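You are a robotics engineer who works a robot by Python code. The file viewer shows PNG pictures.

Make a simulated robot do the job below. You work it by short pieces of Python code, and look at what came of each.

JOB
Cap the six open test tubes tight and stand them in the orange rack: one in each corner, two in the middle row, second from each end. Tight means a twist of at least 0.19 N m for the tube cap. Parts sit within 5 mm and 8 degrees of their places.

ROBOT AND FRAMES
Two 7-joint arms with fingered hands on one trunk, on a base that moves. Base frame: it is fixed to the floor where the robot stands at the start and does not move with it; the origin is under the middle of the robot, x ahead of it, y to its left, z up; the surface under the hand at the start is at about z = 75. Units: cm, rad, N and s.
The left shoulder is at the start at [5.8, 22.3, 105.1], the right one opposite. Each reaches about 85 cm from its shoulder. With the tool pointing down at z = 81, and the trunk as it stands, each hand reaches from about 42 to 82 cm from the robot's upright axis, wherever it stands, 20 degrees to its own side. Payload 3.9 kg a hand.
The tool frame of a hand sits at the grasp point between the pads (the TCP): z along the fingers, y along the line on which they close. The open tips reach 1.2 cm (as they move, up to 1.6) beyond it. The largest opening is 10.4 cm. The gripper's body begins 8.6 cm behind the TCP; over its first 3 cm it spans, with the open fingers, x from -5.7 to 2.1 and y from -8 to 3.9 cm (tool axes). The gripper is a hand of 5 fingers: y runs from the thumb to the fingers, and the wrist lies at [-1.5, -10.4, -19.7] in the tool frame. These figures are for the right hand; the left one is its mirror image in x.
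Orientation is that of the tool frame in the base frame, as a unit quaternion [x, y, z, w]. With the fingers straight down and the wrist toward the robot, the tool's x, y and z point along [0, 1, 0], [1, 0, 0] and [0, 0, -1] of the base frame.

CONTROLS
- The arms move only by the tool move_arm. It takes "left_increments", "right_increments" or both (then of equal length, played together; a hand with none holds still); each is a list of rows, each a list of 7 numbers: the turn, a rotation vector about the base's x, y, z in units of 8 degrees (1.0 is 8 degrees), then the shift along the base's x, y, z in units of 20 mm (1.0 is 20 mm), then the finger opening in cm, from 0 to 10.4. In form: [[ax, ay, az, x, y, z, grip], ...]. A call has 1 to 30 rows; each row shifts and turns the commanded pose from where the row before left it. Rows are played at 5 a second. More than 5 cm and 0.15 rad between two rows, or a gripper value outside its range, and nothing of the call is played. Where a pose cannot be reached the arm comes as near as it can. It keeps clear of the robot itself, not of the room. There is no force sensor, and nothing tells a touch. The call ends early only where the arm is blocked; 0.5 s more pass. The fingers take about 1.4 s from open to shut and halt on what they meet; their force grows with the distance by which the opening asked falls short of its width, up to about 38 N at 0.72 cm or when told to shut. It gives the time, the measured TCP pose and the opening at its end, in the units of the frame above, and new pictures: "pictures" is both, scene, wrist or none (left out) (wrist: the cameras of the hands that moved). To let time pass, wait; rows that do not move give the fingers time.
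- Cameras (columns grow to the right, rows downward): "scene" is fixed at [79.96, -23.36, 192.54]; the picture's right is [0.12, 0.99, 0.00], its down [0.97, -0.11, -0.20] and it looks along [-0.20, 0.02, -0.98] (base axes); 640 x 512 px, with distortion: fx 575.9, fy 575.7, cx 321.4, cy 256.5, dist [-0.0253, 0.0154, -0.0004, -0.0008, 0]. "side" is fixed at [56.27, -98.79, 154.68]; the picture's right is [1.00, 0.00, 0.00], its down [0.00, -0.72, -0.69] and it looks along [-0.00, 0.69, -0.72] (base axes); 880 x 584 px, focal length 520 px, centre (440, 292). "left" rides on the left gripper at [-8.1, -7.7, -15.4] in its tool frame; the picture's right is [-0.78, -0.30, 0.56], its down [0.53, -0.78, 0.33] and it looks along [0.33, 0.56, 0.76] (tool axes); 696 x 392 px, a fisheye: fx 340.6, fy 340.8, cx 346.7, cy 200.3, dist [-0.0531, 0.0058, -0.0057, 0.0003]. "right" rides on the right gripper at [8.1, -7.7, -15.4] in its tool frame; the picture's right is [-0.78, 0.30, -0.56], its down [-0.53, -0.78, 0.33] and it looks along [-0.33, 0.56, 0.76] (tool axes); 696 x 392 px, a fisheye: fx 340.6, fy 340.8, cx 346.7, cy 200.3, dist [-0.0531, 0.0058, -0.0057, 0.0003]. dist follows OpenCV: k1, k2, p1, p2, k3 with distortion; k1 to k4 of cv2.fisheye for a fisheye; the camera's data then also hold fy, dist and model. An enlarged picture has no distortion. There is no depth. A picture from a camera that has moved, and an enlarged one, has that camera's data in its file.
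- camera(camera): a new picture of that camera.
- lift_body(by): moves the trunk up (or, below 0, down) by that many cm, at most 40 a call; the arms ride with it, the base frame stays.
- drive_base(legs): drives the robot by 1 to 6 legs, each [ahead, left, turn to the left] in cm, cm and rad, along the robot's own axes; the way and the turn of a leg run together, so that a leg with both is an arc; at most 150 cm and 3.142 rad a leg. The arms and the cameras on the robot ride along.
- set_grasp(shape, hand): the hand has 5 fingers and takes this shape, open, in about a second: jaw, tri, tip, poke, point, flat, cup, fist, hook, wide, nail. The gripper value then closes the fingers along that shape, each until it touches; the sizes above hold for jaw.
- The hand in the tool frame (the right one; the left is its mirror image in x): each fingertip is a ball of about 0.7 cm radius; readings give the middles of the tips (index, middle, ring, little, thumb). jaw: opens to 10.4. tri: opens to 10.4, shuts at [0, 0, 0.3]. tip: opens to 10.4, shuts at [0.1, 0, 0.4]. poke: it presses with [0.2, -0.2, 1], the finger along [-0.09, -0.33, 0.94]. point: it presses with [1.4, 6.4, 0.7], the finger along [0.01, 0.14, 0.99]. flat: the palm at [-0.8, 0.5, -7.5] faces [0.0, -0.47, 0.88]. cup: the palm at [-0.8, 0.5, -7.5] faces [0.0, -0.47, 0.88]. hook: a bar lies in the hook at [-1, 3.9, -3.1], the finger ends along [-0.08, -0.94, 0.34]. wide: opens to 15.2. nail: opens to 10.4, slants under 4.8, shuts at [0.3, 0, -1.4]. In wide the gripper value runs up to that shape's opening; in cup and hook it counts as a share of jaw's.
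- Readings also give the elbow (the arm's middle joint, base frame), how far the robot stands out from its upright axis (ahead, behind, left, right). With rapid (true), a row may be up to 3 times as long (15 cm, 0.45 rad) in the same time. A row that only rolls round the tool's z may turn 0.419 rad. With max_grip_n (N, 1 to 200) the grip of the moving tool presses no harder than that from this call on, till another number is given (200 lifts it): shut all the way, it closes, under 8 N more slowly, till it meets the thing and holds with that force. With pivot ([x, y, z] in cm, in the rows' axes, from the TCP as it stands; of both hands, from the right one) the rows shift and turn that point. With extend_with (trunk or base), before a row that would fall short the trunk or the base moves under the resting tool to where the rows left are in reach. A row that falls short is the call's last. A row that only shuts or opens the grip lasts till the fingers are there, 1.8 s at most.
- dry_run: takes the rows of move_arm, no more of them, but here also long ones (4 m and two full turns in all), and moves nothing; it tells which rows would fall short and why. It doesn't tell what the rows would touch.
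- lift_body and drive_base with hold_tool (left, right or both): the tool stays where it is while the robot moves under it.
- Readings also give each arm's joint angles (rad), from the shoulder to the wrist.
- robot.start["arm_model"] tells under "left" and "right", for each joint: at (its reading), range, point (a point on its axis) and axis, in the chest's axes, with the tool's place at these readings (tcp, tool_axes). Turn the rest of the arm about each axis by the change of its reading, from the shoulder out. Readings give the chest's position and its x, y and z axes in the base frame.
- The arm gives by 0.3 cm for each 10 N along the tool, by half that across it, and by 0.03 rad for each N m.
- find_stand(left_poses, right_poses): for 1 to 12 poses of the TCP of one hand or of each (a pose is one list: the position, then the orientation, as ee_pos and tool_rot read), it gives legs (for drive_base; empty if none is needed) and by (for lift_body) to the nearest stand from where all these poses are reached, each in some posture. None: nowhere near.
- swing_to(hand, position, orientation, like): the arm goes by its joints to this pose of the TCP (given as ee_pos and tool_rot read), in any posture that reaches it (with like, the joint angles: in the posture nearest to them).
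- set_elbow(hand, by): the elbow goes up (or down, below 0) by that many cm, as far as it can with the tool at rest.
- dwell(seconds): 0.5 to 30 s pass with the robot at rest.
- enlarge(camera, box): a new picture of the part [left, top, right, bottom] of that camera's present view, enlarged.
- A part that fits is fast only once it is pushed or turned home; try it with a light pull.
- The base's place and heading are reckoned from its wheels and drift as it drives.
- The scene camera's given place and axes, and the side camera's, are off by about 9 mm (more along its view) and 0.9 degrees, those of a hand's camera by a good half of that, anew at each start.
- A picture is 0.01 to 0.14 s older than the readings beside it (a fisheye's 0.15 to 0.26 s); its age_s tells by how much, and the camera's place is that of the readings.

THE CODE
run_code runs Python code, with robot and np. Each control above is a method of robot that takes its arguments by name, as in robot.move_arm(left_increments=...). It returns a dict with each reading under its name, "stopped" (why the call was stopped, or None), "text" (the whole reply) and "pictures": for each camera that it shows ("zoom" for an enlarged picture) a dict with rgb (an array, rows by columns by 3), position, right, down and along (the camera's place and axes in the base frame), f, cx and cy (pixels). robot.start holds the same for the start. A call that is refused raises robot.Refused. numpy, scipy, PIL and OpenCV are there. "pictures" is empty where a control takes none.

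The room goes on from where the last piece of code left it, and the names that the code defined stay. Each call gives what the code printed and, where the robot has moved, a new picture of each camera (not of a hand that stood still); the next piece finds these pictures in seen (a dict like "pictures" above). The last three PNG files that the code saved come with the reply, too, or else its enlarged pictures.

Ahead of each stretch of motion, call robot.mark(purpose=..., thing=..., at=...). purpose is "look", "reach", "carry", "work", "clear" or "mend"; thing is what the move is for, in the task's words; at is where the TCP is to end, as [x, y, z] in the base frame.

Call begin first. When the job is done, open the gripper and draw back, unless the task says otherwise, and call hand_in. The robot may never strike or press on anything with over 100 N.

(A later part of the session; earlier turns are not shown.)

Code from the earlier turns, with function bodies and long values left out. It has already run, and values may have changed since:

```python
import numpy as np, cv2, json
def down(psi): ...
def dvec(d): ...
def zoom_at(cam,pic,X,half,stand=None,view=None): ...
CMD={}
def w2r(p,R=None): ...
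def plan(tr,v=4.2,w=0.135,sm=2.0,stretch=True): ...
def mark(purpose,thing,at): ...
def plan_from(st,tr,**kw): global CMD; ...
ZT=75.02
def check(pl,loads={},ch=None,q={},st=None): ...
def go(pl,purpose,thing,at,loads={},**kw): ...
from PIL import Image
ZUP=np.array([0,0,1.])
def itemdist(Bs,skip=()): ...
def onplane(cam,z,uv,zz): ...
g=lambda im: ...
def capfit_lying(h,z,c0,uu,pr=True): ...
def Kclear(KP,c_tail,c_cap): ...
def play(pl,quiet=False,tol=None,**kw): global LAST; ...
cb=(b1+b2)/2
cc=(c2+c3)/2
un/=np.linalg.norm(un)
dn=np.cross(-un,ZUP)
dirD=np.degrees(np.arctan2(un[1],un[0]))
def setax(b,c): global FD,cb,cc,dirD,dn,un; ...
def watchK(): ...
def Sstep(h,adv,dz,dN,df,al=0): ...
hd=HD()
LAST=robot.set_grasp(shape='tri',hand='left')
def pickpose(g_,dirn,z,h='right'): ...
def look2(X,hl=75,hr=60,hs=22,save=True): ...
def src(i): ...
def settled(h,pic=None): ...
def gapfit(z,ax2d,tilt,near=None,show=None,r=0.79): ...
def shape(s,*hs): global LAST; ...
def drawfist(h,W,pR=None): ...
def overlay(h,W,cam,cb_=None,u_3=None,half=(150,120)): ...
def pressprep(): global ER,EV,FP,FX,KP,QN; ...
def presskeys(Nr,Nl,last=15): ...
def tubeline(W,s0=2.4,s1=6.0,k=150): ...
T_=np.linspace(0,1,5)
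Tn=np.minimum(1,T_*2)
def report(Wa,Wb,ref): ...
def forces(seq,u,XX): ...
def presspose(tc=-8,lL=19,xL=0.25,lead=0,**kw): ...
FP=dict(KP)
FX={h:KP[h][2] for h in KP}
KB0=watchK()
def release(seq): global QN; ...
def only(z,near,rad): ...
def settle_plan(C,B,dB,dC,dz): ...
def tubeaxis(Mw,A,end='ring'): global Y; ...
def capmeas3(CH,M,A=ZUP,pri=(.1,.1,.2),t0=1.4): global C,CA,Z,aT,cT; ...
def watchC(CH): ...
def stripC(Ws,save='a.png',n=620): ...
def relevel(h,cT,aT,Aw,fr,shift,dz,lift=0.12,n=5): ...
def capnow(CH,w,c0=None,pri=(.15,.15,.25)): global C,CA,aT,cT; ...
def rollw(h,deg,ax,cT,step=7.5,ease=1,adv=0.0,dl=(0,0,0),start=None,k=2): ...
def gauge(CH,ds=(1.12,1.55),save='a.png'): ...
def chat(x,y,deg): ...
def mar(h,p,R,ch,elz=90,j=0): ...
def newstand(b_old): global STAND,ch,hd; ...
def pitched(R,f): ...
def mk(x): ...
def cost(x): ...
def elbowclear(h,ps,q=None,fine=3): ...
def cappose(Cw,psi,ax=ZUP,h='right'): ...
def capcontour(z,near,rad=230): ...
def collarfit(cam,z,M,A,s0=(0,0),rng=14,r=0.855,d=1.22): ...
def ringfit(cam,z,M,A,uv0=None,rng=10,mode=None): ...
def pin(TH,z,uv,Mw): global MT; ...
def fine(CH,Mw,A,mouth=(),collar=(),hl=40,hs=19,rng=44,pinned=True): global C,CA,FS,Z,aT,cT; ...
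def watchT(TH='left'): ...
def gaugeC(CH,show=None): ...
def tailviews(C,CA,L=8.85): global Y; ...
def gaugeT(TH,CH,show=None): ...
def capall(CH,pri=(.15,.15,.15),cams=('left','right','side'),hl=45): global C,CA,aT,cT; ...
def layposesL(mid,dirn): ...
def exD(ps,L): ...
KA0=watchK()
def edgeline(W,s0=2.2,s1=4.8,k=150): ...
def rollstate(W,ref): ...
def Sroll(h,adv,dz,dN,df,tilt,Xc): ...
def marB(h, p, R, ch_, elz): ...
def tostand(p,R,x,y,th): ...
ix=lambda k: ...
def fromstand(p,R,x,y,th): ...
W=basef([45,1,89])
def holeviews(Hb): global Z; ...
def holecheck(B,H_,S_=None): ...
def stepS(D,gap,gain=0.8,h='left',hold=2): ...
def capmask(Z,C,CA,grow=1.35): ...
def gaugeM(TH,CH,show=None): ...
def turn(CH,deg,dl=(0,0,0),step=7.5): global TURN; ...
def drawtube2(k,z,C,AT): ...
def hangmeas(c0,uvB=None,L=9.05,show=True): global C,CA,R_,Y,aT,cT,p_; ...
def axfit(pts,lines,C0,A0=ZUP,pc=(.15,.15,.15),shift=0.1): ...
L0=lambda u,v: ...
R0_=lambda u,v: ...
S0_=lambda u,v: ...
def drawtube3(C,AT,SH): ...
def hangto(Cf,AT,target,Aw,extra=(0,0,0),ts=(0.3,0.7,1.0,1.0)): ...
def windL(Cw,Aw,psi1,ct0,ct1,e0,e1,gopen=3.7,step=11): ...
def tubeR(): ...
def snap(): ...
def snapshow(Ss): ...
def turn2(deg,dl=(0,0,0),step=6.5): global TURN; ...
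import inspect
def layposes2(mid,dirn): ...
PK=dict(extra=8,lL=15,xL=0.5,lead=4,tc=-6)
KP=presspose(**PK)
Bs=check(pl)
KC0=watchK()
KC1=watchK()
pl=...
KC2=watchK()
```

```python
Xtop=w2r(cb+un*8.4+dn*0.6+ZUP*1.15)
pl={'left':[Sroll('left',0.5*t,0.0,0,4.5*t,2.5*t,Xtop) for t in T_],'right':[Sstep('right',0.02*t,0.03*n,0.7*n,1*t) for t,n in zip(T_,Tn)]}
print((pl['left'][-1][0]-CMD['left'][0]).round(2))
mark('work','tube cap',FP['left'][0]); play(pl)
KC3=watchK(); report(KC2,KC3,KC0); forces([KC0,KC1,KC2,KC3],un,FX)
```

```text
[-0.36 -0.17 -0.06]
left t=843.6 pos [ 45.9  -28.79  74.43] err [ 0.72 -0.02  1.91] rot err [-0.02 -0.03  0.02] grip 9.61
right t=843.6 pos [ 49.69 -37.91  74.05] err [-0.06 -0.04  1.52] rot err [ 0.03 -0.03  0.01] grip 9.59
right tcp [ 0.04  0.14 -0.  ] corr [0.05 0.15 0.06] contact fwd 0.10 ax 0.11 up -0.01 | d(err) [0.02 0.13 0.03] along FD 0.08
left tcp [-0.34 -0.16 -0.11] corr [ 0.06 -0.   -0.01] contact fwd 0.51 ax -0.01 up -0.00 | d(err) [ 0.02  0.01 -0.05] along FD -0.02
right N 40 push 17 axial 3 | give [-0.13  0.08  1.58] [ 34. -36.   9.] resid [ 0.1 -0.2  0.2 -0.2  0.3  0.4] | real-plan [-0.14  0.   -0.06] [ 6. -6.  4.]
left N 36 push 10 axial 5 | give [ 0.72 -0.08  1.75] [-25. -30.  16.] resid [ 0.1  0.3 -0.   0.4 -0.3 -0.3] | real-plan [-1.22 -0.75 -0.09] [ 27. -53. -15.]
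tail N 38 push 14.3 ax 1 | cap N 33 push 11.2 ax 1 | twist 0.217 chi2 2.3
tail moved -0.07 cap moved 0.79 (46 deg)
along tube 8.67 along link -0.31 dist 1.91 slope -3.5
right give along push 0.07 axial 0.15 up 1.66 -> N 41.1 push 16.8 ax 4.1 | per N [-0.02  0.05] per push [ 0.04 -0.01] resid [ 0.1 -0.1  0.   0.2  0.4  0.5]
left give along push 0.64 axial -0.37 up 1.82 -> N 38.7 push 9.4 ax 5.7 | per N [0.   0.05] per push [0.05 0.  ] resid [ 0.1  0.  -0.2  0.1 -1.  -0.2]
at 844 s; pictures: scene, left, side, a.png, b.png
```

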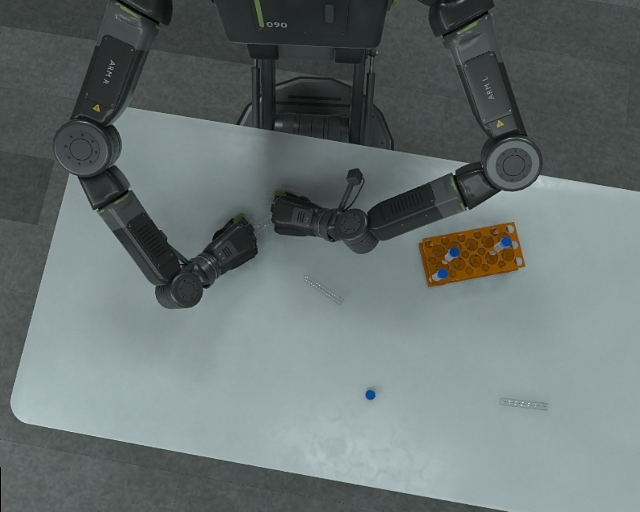

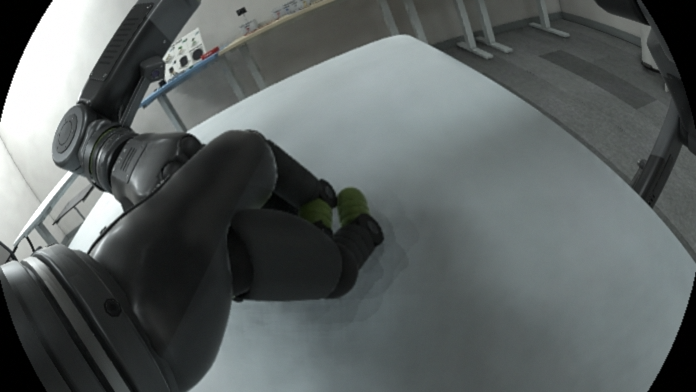

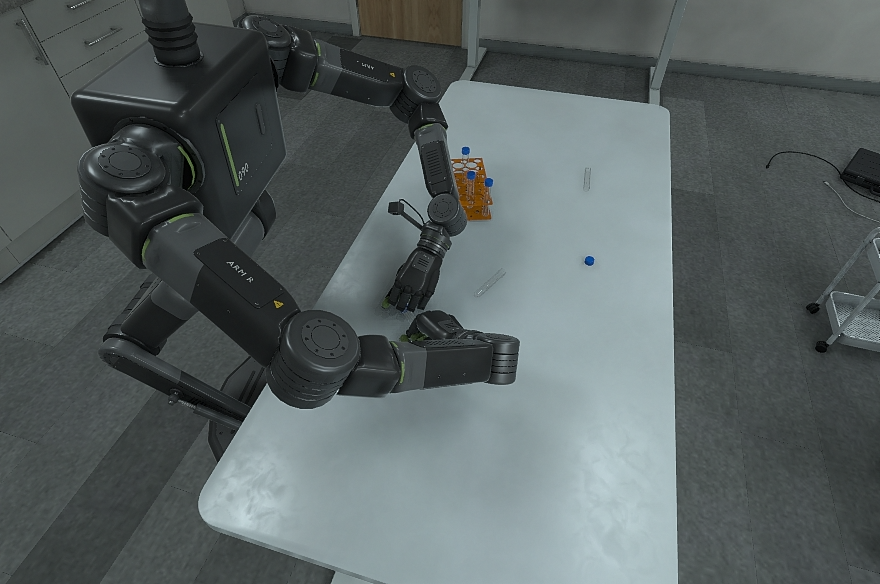

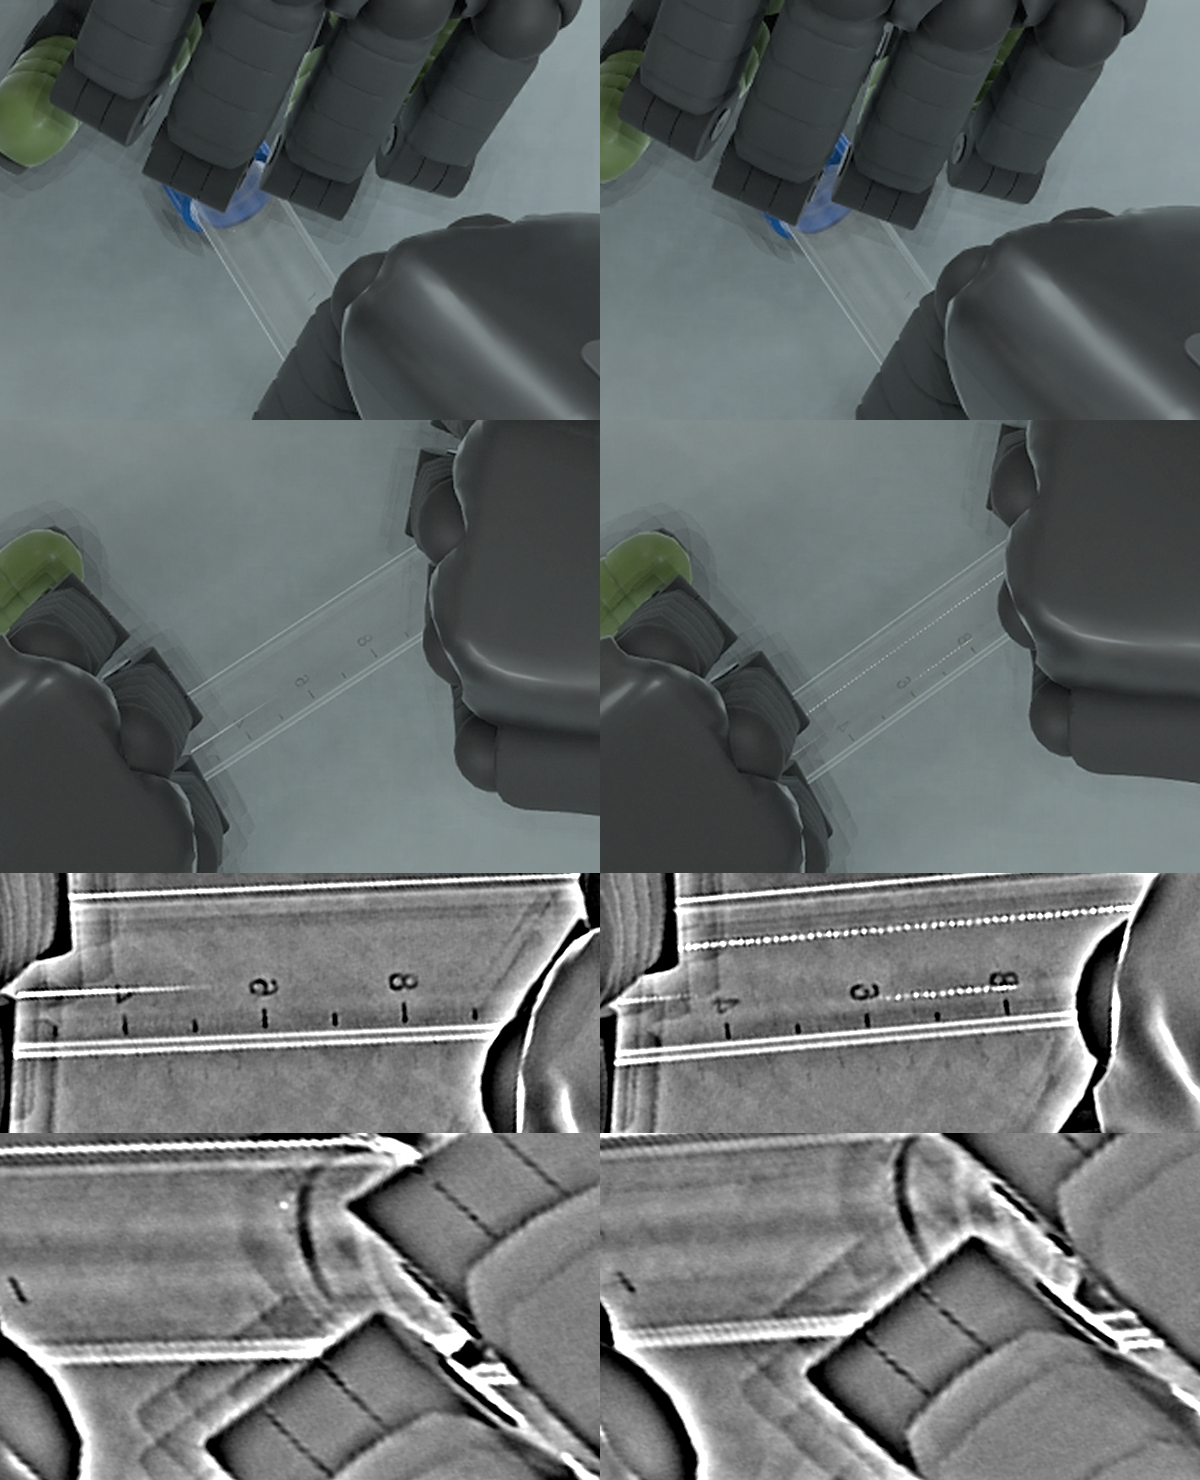

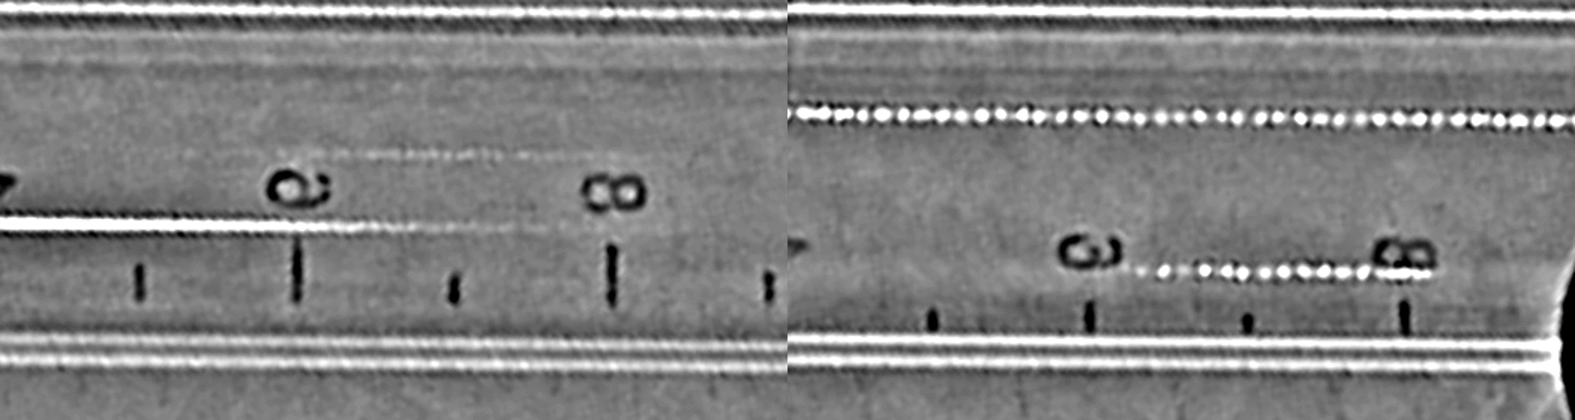

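```python
Xtop=w2r(cb+un*8.6+dn*0.9+ZUP*1.15)
pl={'left':[Sroll('left',0.5*t,0.1*n,2*n,3*t,1.0*t,Xtop) for t,n in zip(T_,Tn)],'right':[Sstep('right',0.0*t,0.05*n,1.2*n,0.5*t) for t,n in zip(T_,Tn)]}
print((pl['left'][-1][0]-CMD['left'][0]).round(2))
mark('work','tube cap',FP['left'][0]); play(pl)
KC4=watchK(); report(KC3,KC4,KC0); forces([KC0,KC1,KC2,KC3,KC4],un,FX)
```

```text
[-0.41 -0.2  -0.13]
left t=844.9 pos [ 45.57 -29.    74.34] err [ 0.81 -0.03  1.95] rot err [-0.02 -0.03  0.02] grip 9.61
right t=844.9 pos [ 49.68 -37.95  74.04] err [-0.07 -0.08  1.56] rot err [ 0.04 -0.04  0.01] grip 9.59
right tcp [ 0.02 -0.04 -0.  ] corr [ 0.03 -0.    0.01] contact fwd -0.00 ax -0.05 up 0.01 | d(err) [ 0.02 -0.04  0.05] along FD 0.00
left tcp [-0.27 -0.19 -0.08] corr [0.06 0.02 0.01] contact fwd 0.38 ax -0.07 up -0.03 | d(err) [0.14 0.01 0.05] along FD -0.13
right N 42 push 18 axial 2 | give [-0.14  0.04  1.62] [ 35. -41.   8.] resid [ 0.1 -0.3  0.5 -0.1  0.9  0.5] | real-plan [-0.15 -0.04 -0.07] [  6. -10.   3.]
left N 36 push 11 axial 4 | give [ 0.8  -0.09  1.79] [-25. -29.  16.] resid [ 0.1  0.2 -0.3  0.9 -1.   0. ] | real-plan [-1.55 -0.96 -0.18] [ 37. -68. -18.]
tail N 39 push 15.9 ax 0 | cap N 33 push 12.5 ax 0 | twist 0.241 chi2 4.9
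tail moved -0.05 cap moved 0.93 (55 deg)
along tube 8.88 along link -0.67 dist 1.84 slope -2.4
right give along push 0.07 axial 0.10 up 1.70 -> N 42.3 push 17.2 ax 3.0 | per N [-0.02  0.05] per push [ 0.04 -0.01] resid [ 0.1 -0.1  0.1  0.2  0.9  0.5]
left give along push 0.77 axial -0.42 up 1.87 -> N 39.4 push 11.6 ax 5.1 | per N [0.01 0.05] per push [0.05 0.  ] resid [ 0.1 -0.1 -0.4  0.3 -1.8  0.2]
at 845 s; pictures: scene, side, a.png, b.png
```

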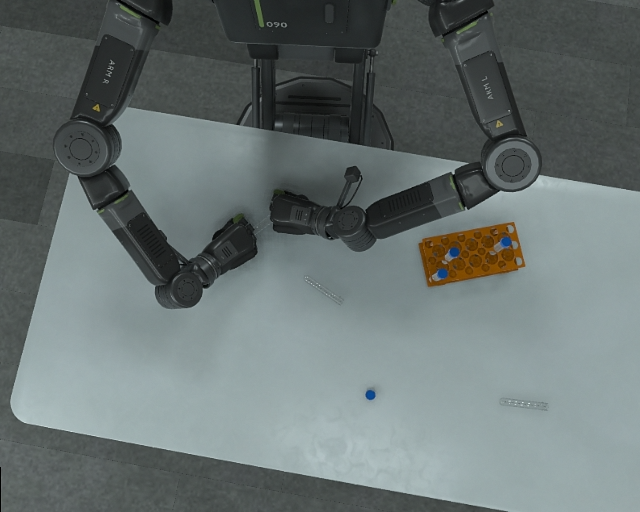

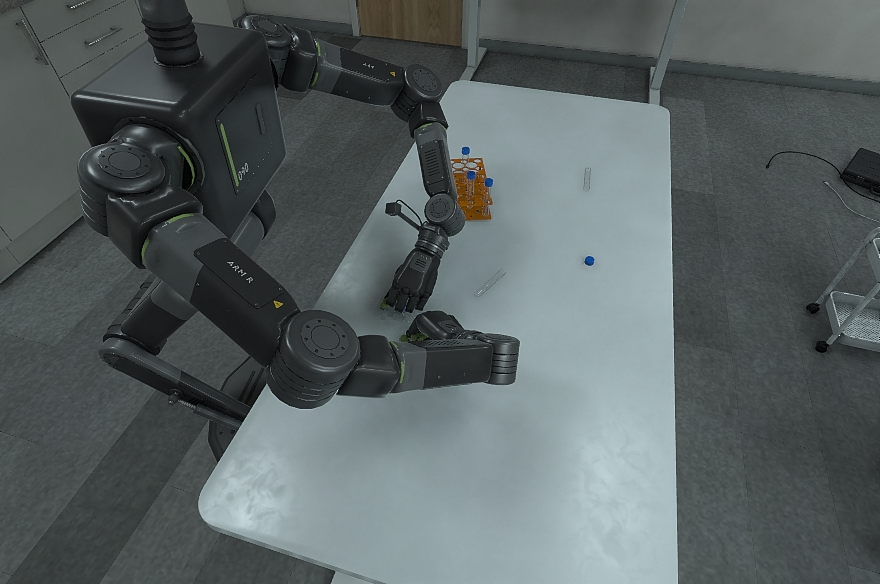

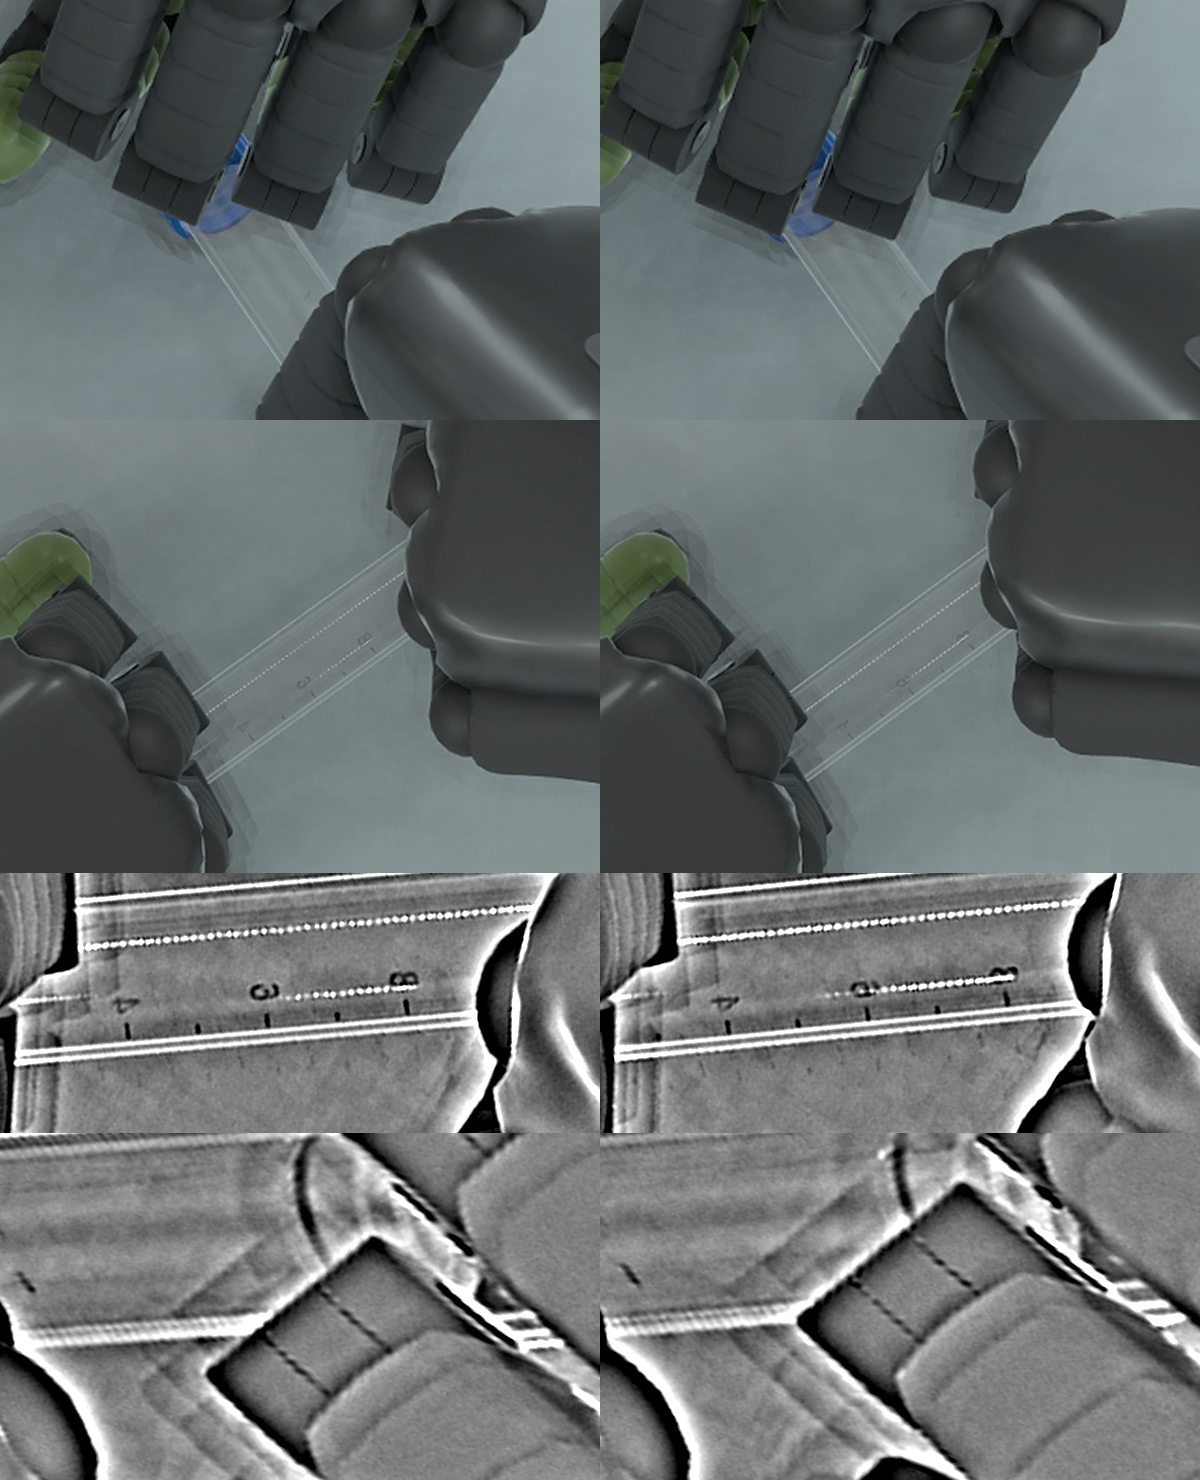

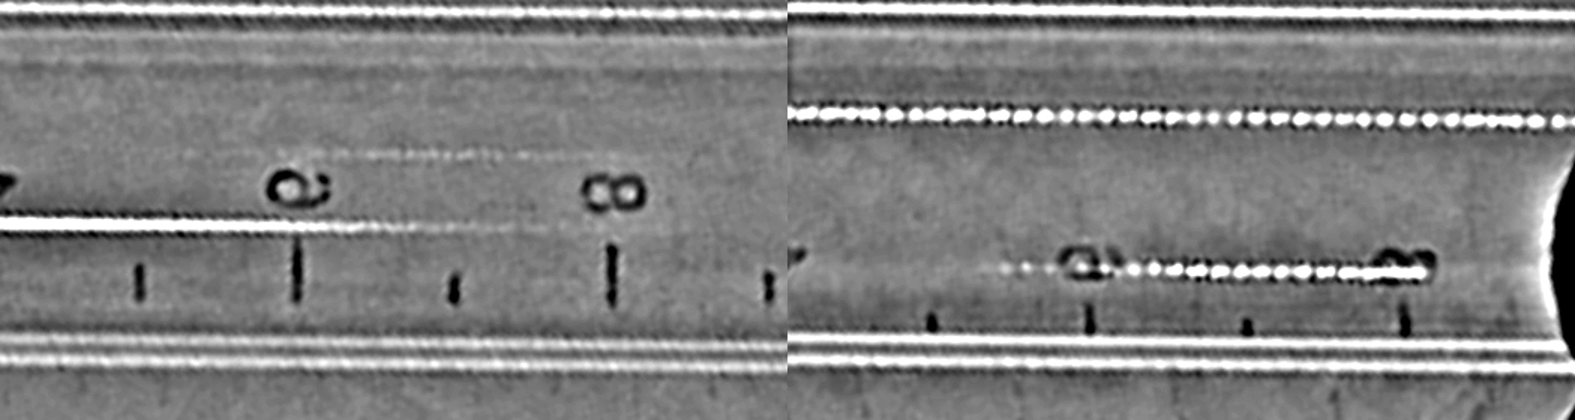

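```python
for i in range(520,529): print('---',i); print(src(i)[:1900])
tm,cm=rollstate(KC4,KC0); p1=release(None); cb0,cc0=cb.copy(),cc.copy(); setax(cb+dn*(tm-0.03),cc+dn*(cm+0.03))
gp=cb+un*4.8; RR=down(dirD-90); hov=np.r_[w2r(gp)[:2],81.5]; RL=down(hd-95); wait=W+dvec(hd+90)*9+ZUP*9
st={h:p1[h][-1][:2] for h in p1}
p2=plan_from(st,{'right':[(st['right'][0]+ZUP*1.0,st['right'][1],0.0,1),(hov,RR,0.0)],'left':[(wait,RL,0.0)]},sm=2,stretch=False)
pl={h:p1[h]+p2[h][1:] for h in p1}; Bs=check(pl); itemdist(Bs)
```

```text
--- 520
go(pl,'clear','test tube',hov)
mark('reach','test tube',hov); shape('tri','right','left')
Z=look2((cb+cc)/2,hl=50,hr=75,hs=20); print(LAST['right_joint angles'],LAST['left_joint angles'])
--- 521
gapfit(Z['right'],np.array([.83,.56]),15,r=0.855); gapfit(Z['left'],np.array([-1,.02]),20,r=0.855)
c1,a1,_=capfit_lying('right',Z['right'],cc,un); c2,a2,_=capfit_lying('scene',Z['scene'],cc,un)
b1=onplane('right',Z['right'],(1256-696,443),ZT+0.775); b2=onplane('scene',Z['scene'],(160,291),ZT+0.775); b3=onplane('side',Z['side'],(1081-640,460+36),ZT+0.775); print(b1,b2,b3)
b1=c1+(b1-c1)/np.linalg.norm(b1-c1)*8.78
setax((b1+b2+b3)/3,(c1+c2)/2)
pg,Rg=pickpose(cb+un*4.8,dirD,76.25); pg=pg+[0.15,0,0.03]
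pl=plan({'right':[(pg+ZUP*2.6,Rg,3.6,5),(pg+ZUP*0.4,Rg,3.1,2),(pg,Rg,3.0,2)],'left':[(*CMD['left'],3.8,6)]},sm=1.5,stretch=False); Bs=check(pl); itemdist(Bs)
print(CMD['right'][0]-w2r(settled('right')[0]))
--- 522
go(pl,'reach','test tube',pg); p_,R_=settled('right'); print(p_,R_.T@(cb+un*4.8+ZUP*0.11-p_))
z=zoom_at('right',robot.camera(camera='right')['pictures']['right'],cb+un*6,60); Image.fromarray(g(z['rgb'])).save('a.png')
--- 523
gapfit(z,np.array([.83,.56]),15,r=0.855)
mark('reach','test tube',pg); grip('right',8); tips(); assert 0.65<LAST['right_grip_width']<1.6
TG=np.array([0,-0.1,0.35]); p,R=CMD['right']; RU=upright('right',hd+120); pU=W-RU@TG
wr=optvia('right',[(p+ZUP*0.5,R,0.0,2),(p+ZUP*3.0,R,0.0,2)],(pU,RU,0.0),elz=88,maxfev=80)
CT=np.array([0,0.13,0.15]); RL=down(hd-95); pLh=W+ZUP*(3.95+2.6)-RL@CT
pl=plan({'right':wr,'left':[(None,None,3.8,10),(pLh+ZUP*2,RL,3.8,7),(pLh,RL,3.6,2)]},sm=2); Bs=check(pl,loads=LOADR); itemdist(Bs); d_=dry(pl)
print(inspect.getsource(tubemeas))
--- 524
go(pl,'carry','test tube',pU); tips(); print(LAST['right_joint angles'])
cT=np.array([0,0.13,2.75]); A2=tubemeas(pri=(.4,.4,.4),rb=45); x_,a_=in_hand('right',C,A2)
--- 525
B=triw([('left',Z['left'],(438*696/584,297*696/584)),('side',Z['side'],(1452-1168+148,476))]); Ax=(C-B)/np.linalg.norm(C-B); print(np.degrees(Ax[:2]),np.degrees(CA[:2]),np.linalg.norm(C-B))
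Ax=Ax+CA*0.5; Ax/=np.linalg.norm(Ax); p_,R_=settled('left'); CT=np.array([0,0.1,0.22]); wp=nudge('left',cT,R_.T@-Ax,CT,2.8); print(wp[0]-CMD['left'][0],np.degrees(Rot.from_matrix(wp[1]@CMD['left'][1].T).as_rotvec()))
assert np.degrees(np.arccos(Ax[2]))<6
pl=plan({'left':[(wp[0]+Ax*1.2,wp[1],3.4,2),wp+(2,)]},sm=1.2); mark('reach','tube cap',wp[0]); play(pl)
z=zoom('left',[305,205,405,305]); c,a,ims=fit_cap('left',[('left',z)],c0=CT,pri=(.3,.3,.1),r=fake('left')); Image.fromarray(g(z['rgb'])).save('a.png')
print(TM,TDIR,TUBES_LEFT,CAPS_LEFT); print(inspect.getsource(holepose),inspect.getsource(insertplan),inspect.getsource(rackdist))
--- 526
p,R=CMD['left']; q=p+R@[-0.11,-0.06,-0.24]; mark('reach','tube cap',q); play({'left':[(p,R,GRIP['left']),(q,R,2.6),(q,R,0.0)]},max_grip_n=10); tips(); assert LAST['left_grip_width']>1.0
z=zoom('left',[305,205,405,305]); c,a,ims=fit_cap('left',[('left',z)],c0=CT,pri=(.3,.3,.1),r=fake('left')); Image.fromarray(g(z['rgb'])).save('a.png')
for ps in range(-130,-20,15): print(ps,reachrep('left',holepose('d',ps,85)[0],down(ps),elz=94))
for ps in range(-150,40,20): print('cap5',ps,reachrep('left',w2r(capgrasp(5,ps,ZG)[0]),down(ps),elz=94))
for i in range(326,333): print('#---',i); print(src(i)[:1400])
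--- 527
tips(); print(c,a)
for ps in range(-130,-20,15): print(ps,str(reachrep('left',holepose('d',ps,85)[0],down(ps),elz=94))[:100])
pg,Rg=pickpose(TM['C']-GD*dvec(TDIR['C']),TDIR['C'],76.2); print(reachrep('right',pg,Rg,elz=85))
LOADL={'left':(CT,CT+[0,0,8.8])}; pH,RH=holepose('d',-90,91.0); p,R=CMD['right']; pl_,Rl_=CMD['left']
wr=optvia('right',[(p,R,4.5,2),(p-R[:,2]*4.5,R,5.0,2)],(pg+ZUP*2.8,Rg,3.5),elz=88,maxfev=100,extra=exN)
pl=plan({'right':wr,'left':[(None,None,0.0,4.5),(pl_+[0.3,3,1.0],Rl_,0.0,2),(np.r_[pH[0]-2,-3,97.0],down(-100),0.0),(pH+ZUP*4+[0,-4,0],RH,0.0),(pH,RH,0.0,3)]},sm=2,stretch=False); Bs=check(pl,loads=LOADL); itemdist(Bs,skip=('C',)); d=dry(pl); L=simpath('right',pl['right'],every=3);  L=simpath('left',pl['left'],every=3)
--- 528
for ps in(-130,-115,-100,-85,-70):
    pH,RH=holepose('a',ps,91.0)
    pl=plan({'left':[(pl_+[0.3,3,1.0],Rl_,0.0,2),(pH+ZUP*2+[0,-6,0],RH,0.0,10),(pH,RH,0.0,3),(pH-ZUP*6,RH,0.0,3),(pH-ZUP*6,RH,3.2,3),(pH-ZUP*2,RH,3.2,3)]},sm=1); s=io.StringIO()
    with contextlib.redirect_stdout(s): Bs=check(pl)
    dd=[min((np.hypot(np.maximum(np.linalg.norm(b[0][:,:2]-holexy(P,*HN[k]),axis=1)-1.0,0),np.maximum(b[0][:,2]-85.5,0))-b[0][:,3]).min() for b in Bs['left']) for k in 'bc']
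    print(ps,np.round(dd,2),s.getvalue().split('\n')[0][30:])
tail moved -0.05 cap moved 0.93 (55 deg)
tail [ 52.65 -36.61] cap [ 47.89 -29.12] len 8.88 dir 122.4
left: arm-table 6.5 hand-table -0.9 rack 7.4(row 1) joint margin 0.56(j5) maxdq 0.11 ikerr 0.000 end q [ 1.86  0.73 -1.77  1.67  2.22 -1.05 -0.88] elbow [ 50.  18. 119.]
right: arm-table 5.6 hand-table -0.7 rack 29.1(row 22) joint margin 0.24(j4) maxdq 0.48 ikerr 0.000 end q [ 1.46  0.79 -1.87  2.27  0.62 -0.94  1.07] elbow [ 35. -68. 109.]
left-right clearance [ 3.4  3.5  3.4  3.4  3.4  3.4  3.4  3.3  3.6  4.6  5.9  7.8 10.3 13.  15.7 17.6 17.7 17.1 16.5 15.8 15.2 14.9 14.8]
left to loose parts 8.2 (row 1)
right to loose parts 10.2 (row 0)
at 845 s; pictures: b.png
```

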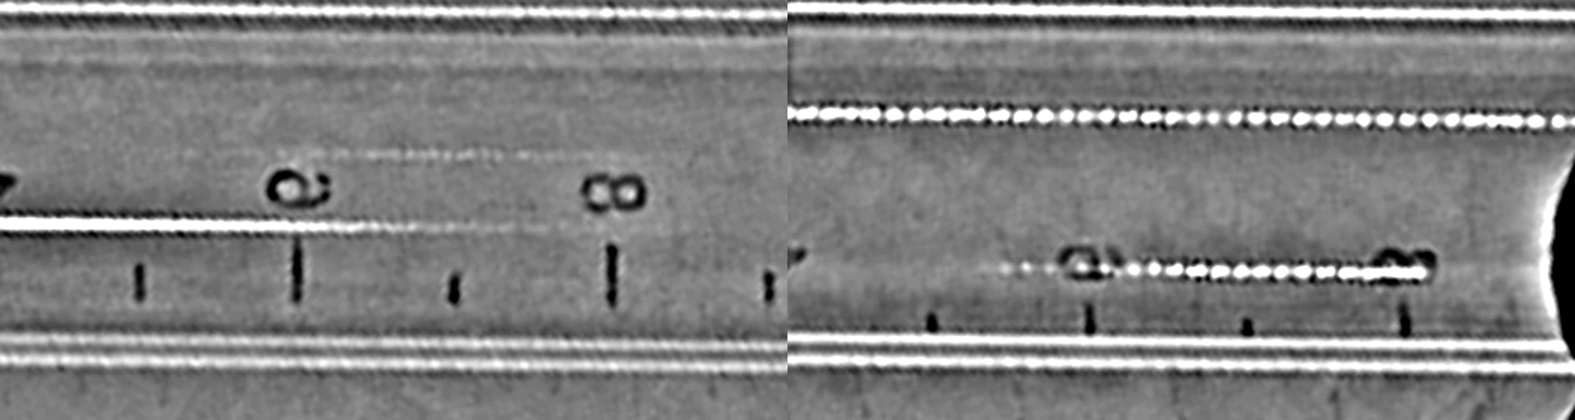

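```python
go(pl,'clear','test tube',hov)
mark('reach','test tube',hov); shape('tri','right','left')
Z=look2((cb+cc)/2,hl=50,hr=75,hs=20); print(LAST['right_joint angles'],LAST['left_joint angles'])
```

```text
rows 22 | every row is in reach
left t=849.9 pos [ 61.69 -17.42  98.36] err [ 0.09 -0.02  0.36] rot err [-0.  0. -0.] grip 9.61
right t=849.9 pos [ 49.93 -32.36  81.5 ] err [ 0.1   0.08 -0.  ] rot err [-0. -0. -0.] grip 9.59
[1.442, 0.789, -1.862, 2.292, 0.597, -0.969, 1.079] [1.873, 0.756, -1.77, 1.709, 2.215, -1.051, -0.871]
at 852 s; pictures: scene, right, left, side, a.png, b.png
```

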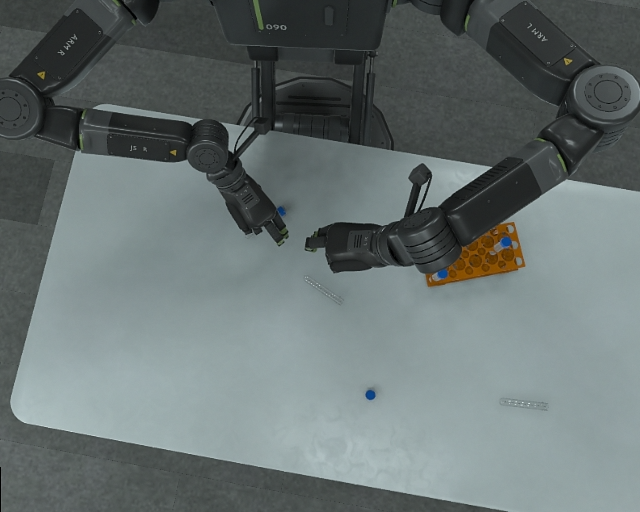

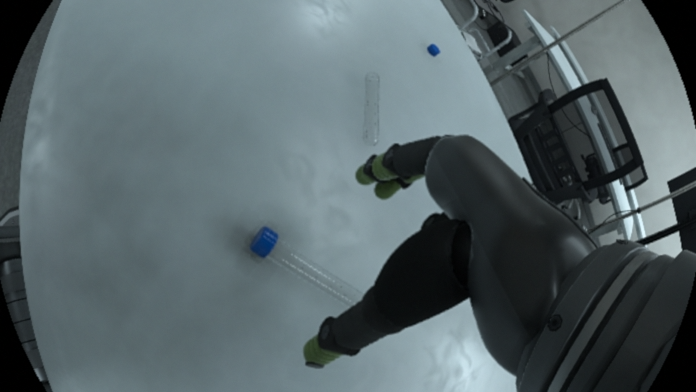

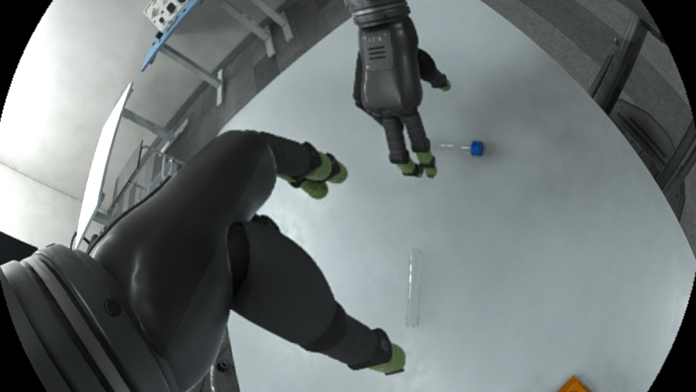

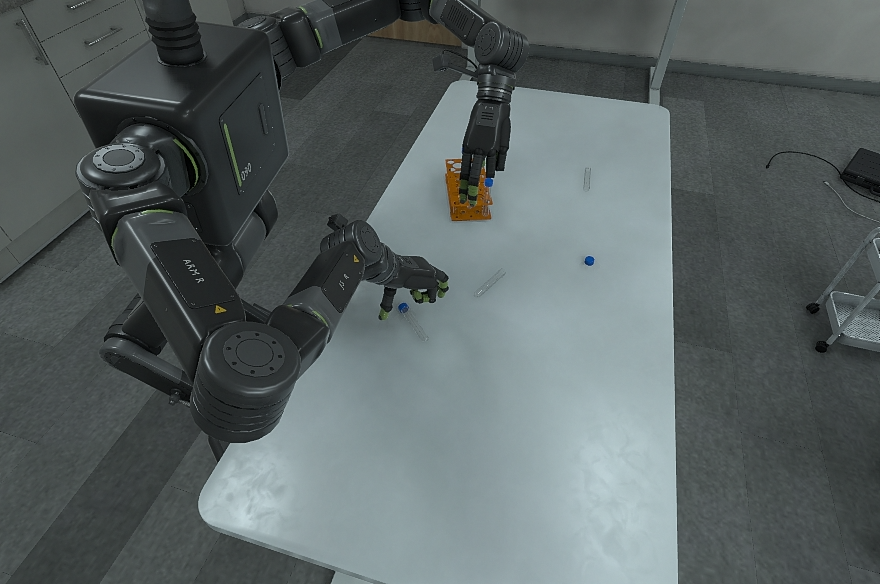

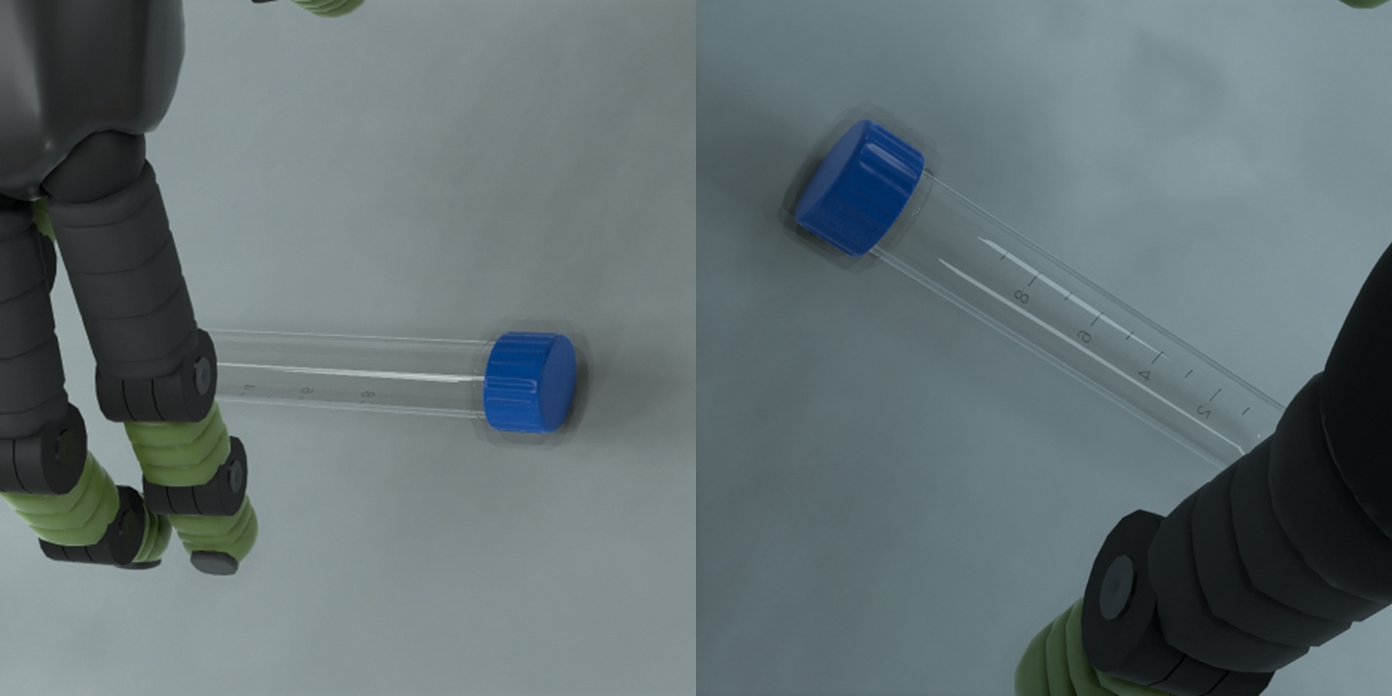

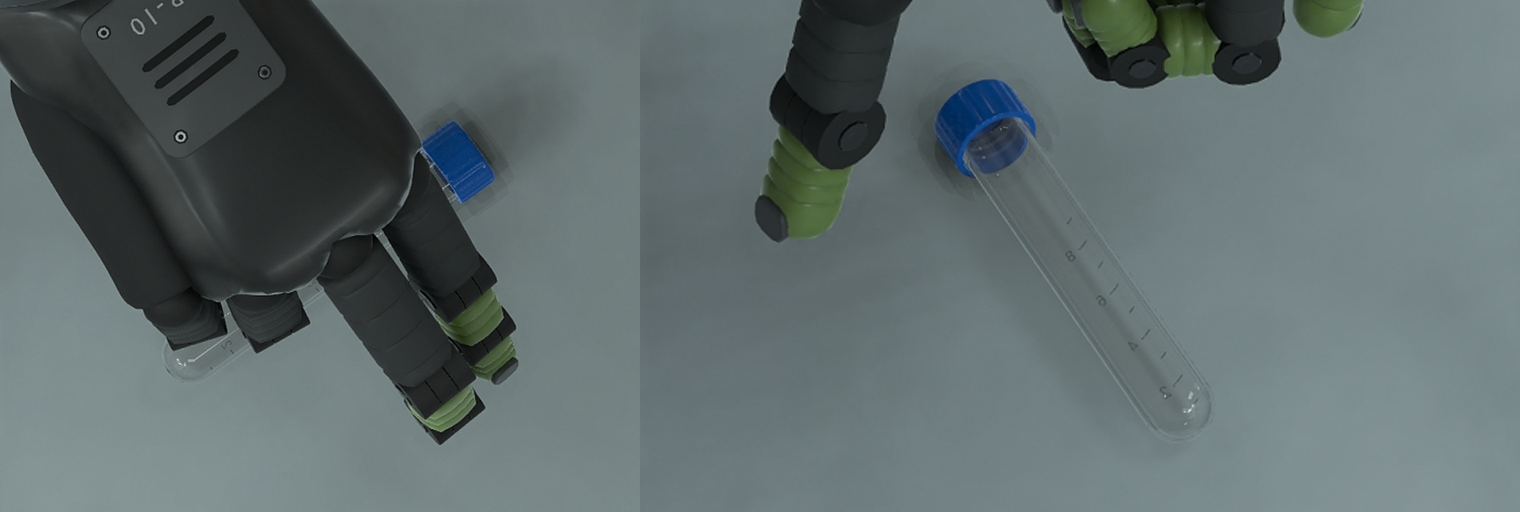

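```python
sh=[]; gapfit(Z['right'],np.array([.83,.56]),15,r=0.855,show=sh); gapfit(Z['left'],np.array([-1,-.03]),20,r=0.855,show=sh); Image.fromarray(np.hstack(sh)).save('b.png')
c1,a1,_=capfit_lying('right',Z['right'],cc,un); c2,a2,_=capfit_lying('scene',Z['scene'],cc,un); c3,a3,_=capfit_lying('side',Z['side'],cc,un)
b1=onplane('right',Z['right'],(1262-696,440),ZT+0.775); b2=onplane('scene',Z['scene'],(193,352),ZT+0.775); b3=onplane('side',Z['side'],(1179-640,406+36),ZT+0.775); b1=c1+(b1-c1)/np.linalg.norm(b1-c1)*8.78; print(b1,b2,b3)
setax((b1+b2+b3)/3,(c1*2+c2+c3)/4)
pg,Rg=pickpose(cb+un*4.8,dirD,76.25); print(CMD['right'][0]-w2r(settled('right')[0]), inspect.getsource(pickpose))
```

```text
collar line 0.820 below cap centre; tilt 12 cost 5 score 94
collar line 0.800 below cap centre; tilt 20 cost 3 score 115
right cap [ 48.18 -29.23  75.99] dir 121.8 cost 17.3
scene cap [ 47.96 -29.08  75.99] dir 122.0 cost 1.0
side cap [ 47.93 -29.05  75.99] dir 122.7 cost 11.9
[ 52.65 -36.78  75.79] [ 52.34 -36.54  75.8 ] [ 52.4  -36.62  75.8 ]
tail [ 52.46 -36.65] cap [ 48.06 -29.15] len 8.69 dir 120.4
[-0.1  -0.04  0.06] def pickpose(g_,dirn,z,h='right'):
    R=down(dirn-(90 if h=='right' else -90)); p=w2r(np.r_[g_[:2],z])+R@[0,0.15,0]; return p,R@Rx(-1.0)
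at 852 s; pictures: b.png
```

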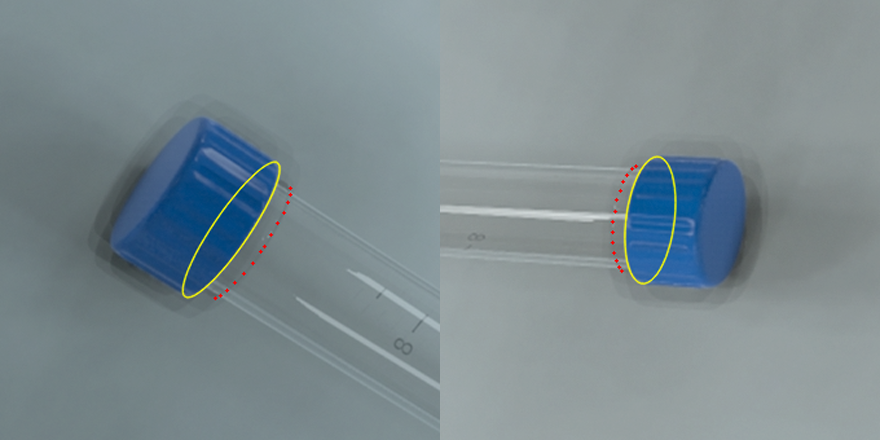

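```python
setax(b1*0.7+(b2+b3)*0.15,c1*0.7+(c2+c3)*0.15)
pg,Rg=pickpose(cb+un*4.8,dirD,76.25); pg=pg+[-0.03,0,0.08]
pl=plan({'right':[(pg+ZUP*2.6,Rg,3.6,5),(pg+ZUP*0.4,Rg,3.1,2),(pg,Rg,3.0,2)],'left':[(*CMD['left'],3.8,6)]},sm=1.5,stretch=False); Bs=check(pl); itemdist(Bs)
go(pl,'reach','test tube',pg); p_,R_=settled('right'); print(p_,R_.T@(cb+un*4.8+ZUP*0.11-p_))
z=zoom_at('right',robot.camera(camera='right')['pictures']['right'],cb+un*6,60); Image.fromarray(g(z['rgb'])).save('a.png'); c4,a4,_=capfit_lying('right',z,cc,un); print(R_.T@(c4-p_),R_.T@a4)
```

```text
tail [ 52.57 -36.72] cap [ 48.11 -29.18] len 8.76 dir 120.6
left: arm-table 35.5 hand-table 21.8 rack 16.1(row 0) joint margin 0.65(j5) maxdq 0.00 ikerr 0.000 end q [ 1.87  0.75 -1.77  1.71  2.21 -1.05 -0.86] elbow [ 50.  18. 119.]
right: arm-table 16.3 hand-table 0.2 rack 26.2(row 0) joint margin 0.22(j4) maxdq 0.03 ikerr 0.000 end q [ 1.3   0.77 -1.89  2.21  0.41 -0.93  1.15] elbow [ 35. -67. 105.]
left-right clearance [10.6 10.9 11.5 12.2 12.9 13.6 14.5 15.3 15.9 16.  16.1 16.1]
left to loose parts 20.4 (row 0)
right to loose parts 8.7 (row 0)
rows 11 | every row is in reach
right t=854.8 pos [ 49.92 -32.19  76.3 ] err [-0.05  0.2  -0.03] rot err [ 0.01 -0.    0.  ] grip 3.18
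left t=854.8 pos [ 61.69 -17.41  98.34] err [ 0.09 -0.01  0.34] rot err [-0.  0. -0.] grip 3.75
[ 50.33 -32.36  76.24] [-0.09 -0.3   0.32]
right cap [ 48.12 -29.15  75.99] dir 121.5 cost 32.6
[ 3.88 -0.26  0.25] [ 1.   -0.01  0.  ]
at 855 s; pictures: scene, right, left, side, a.png
```

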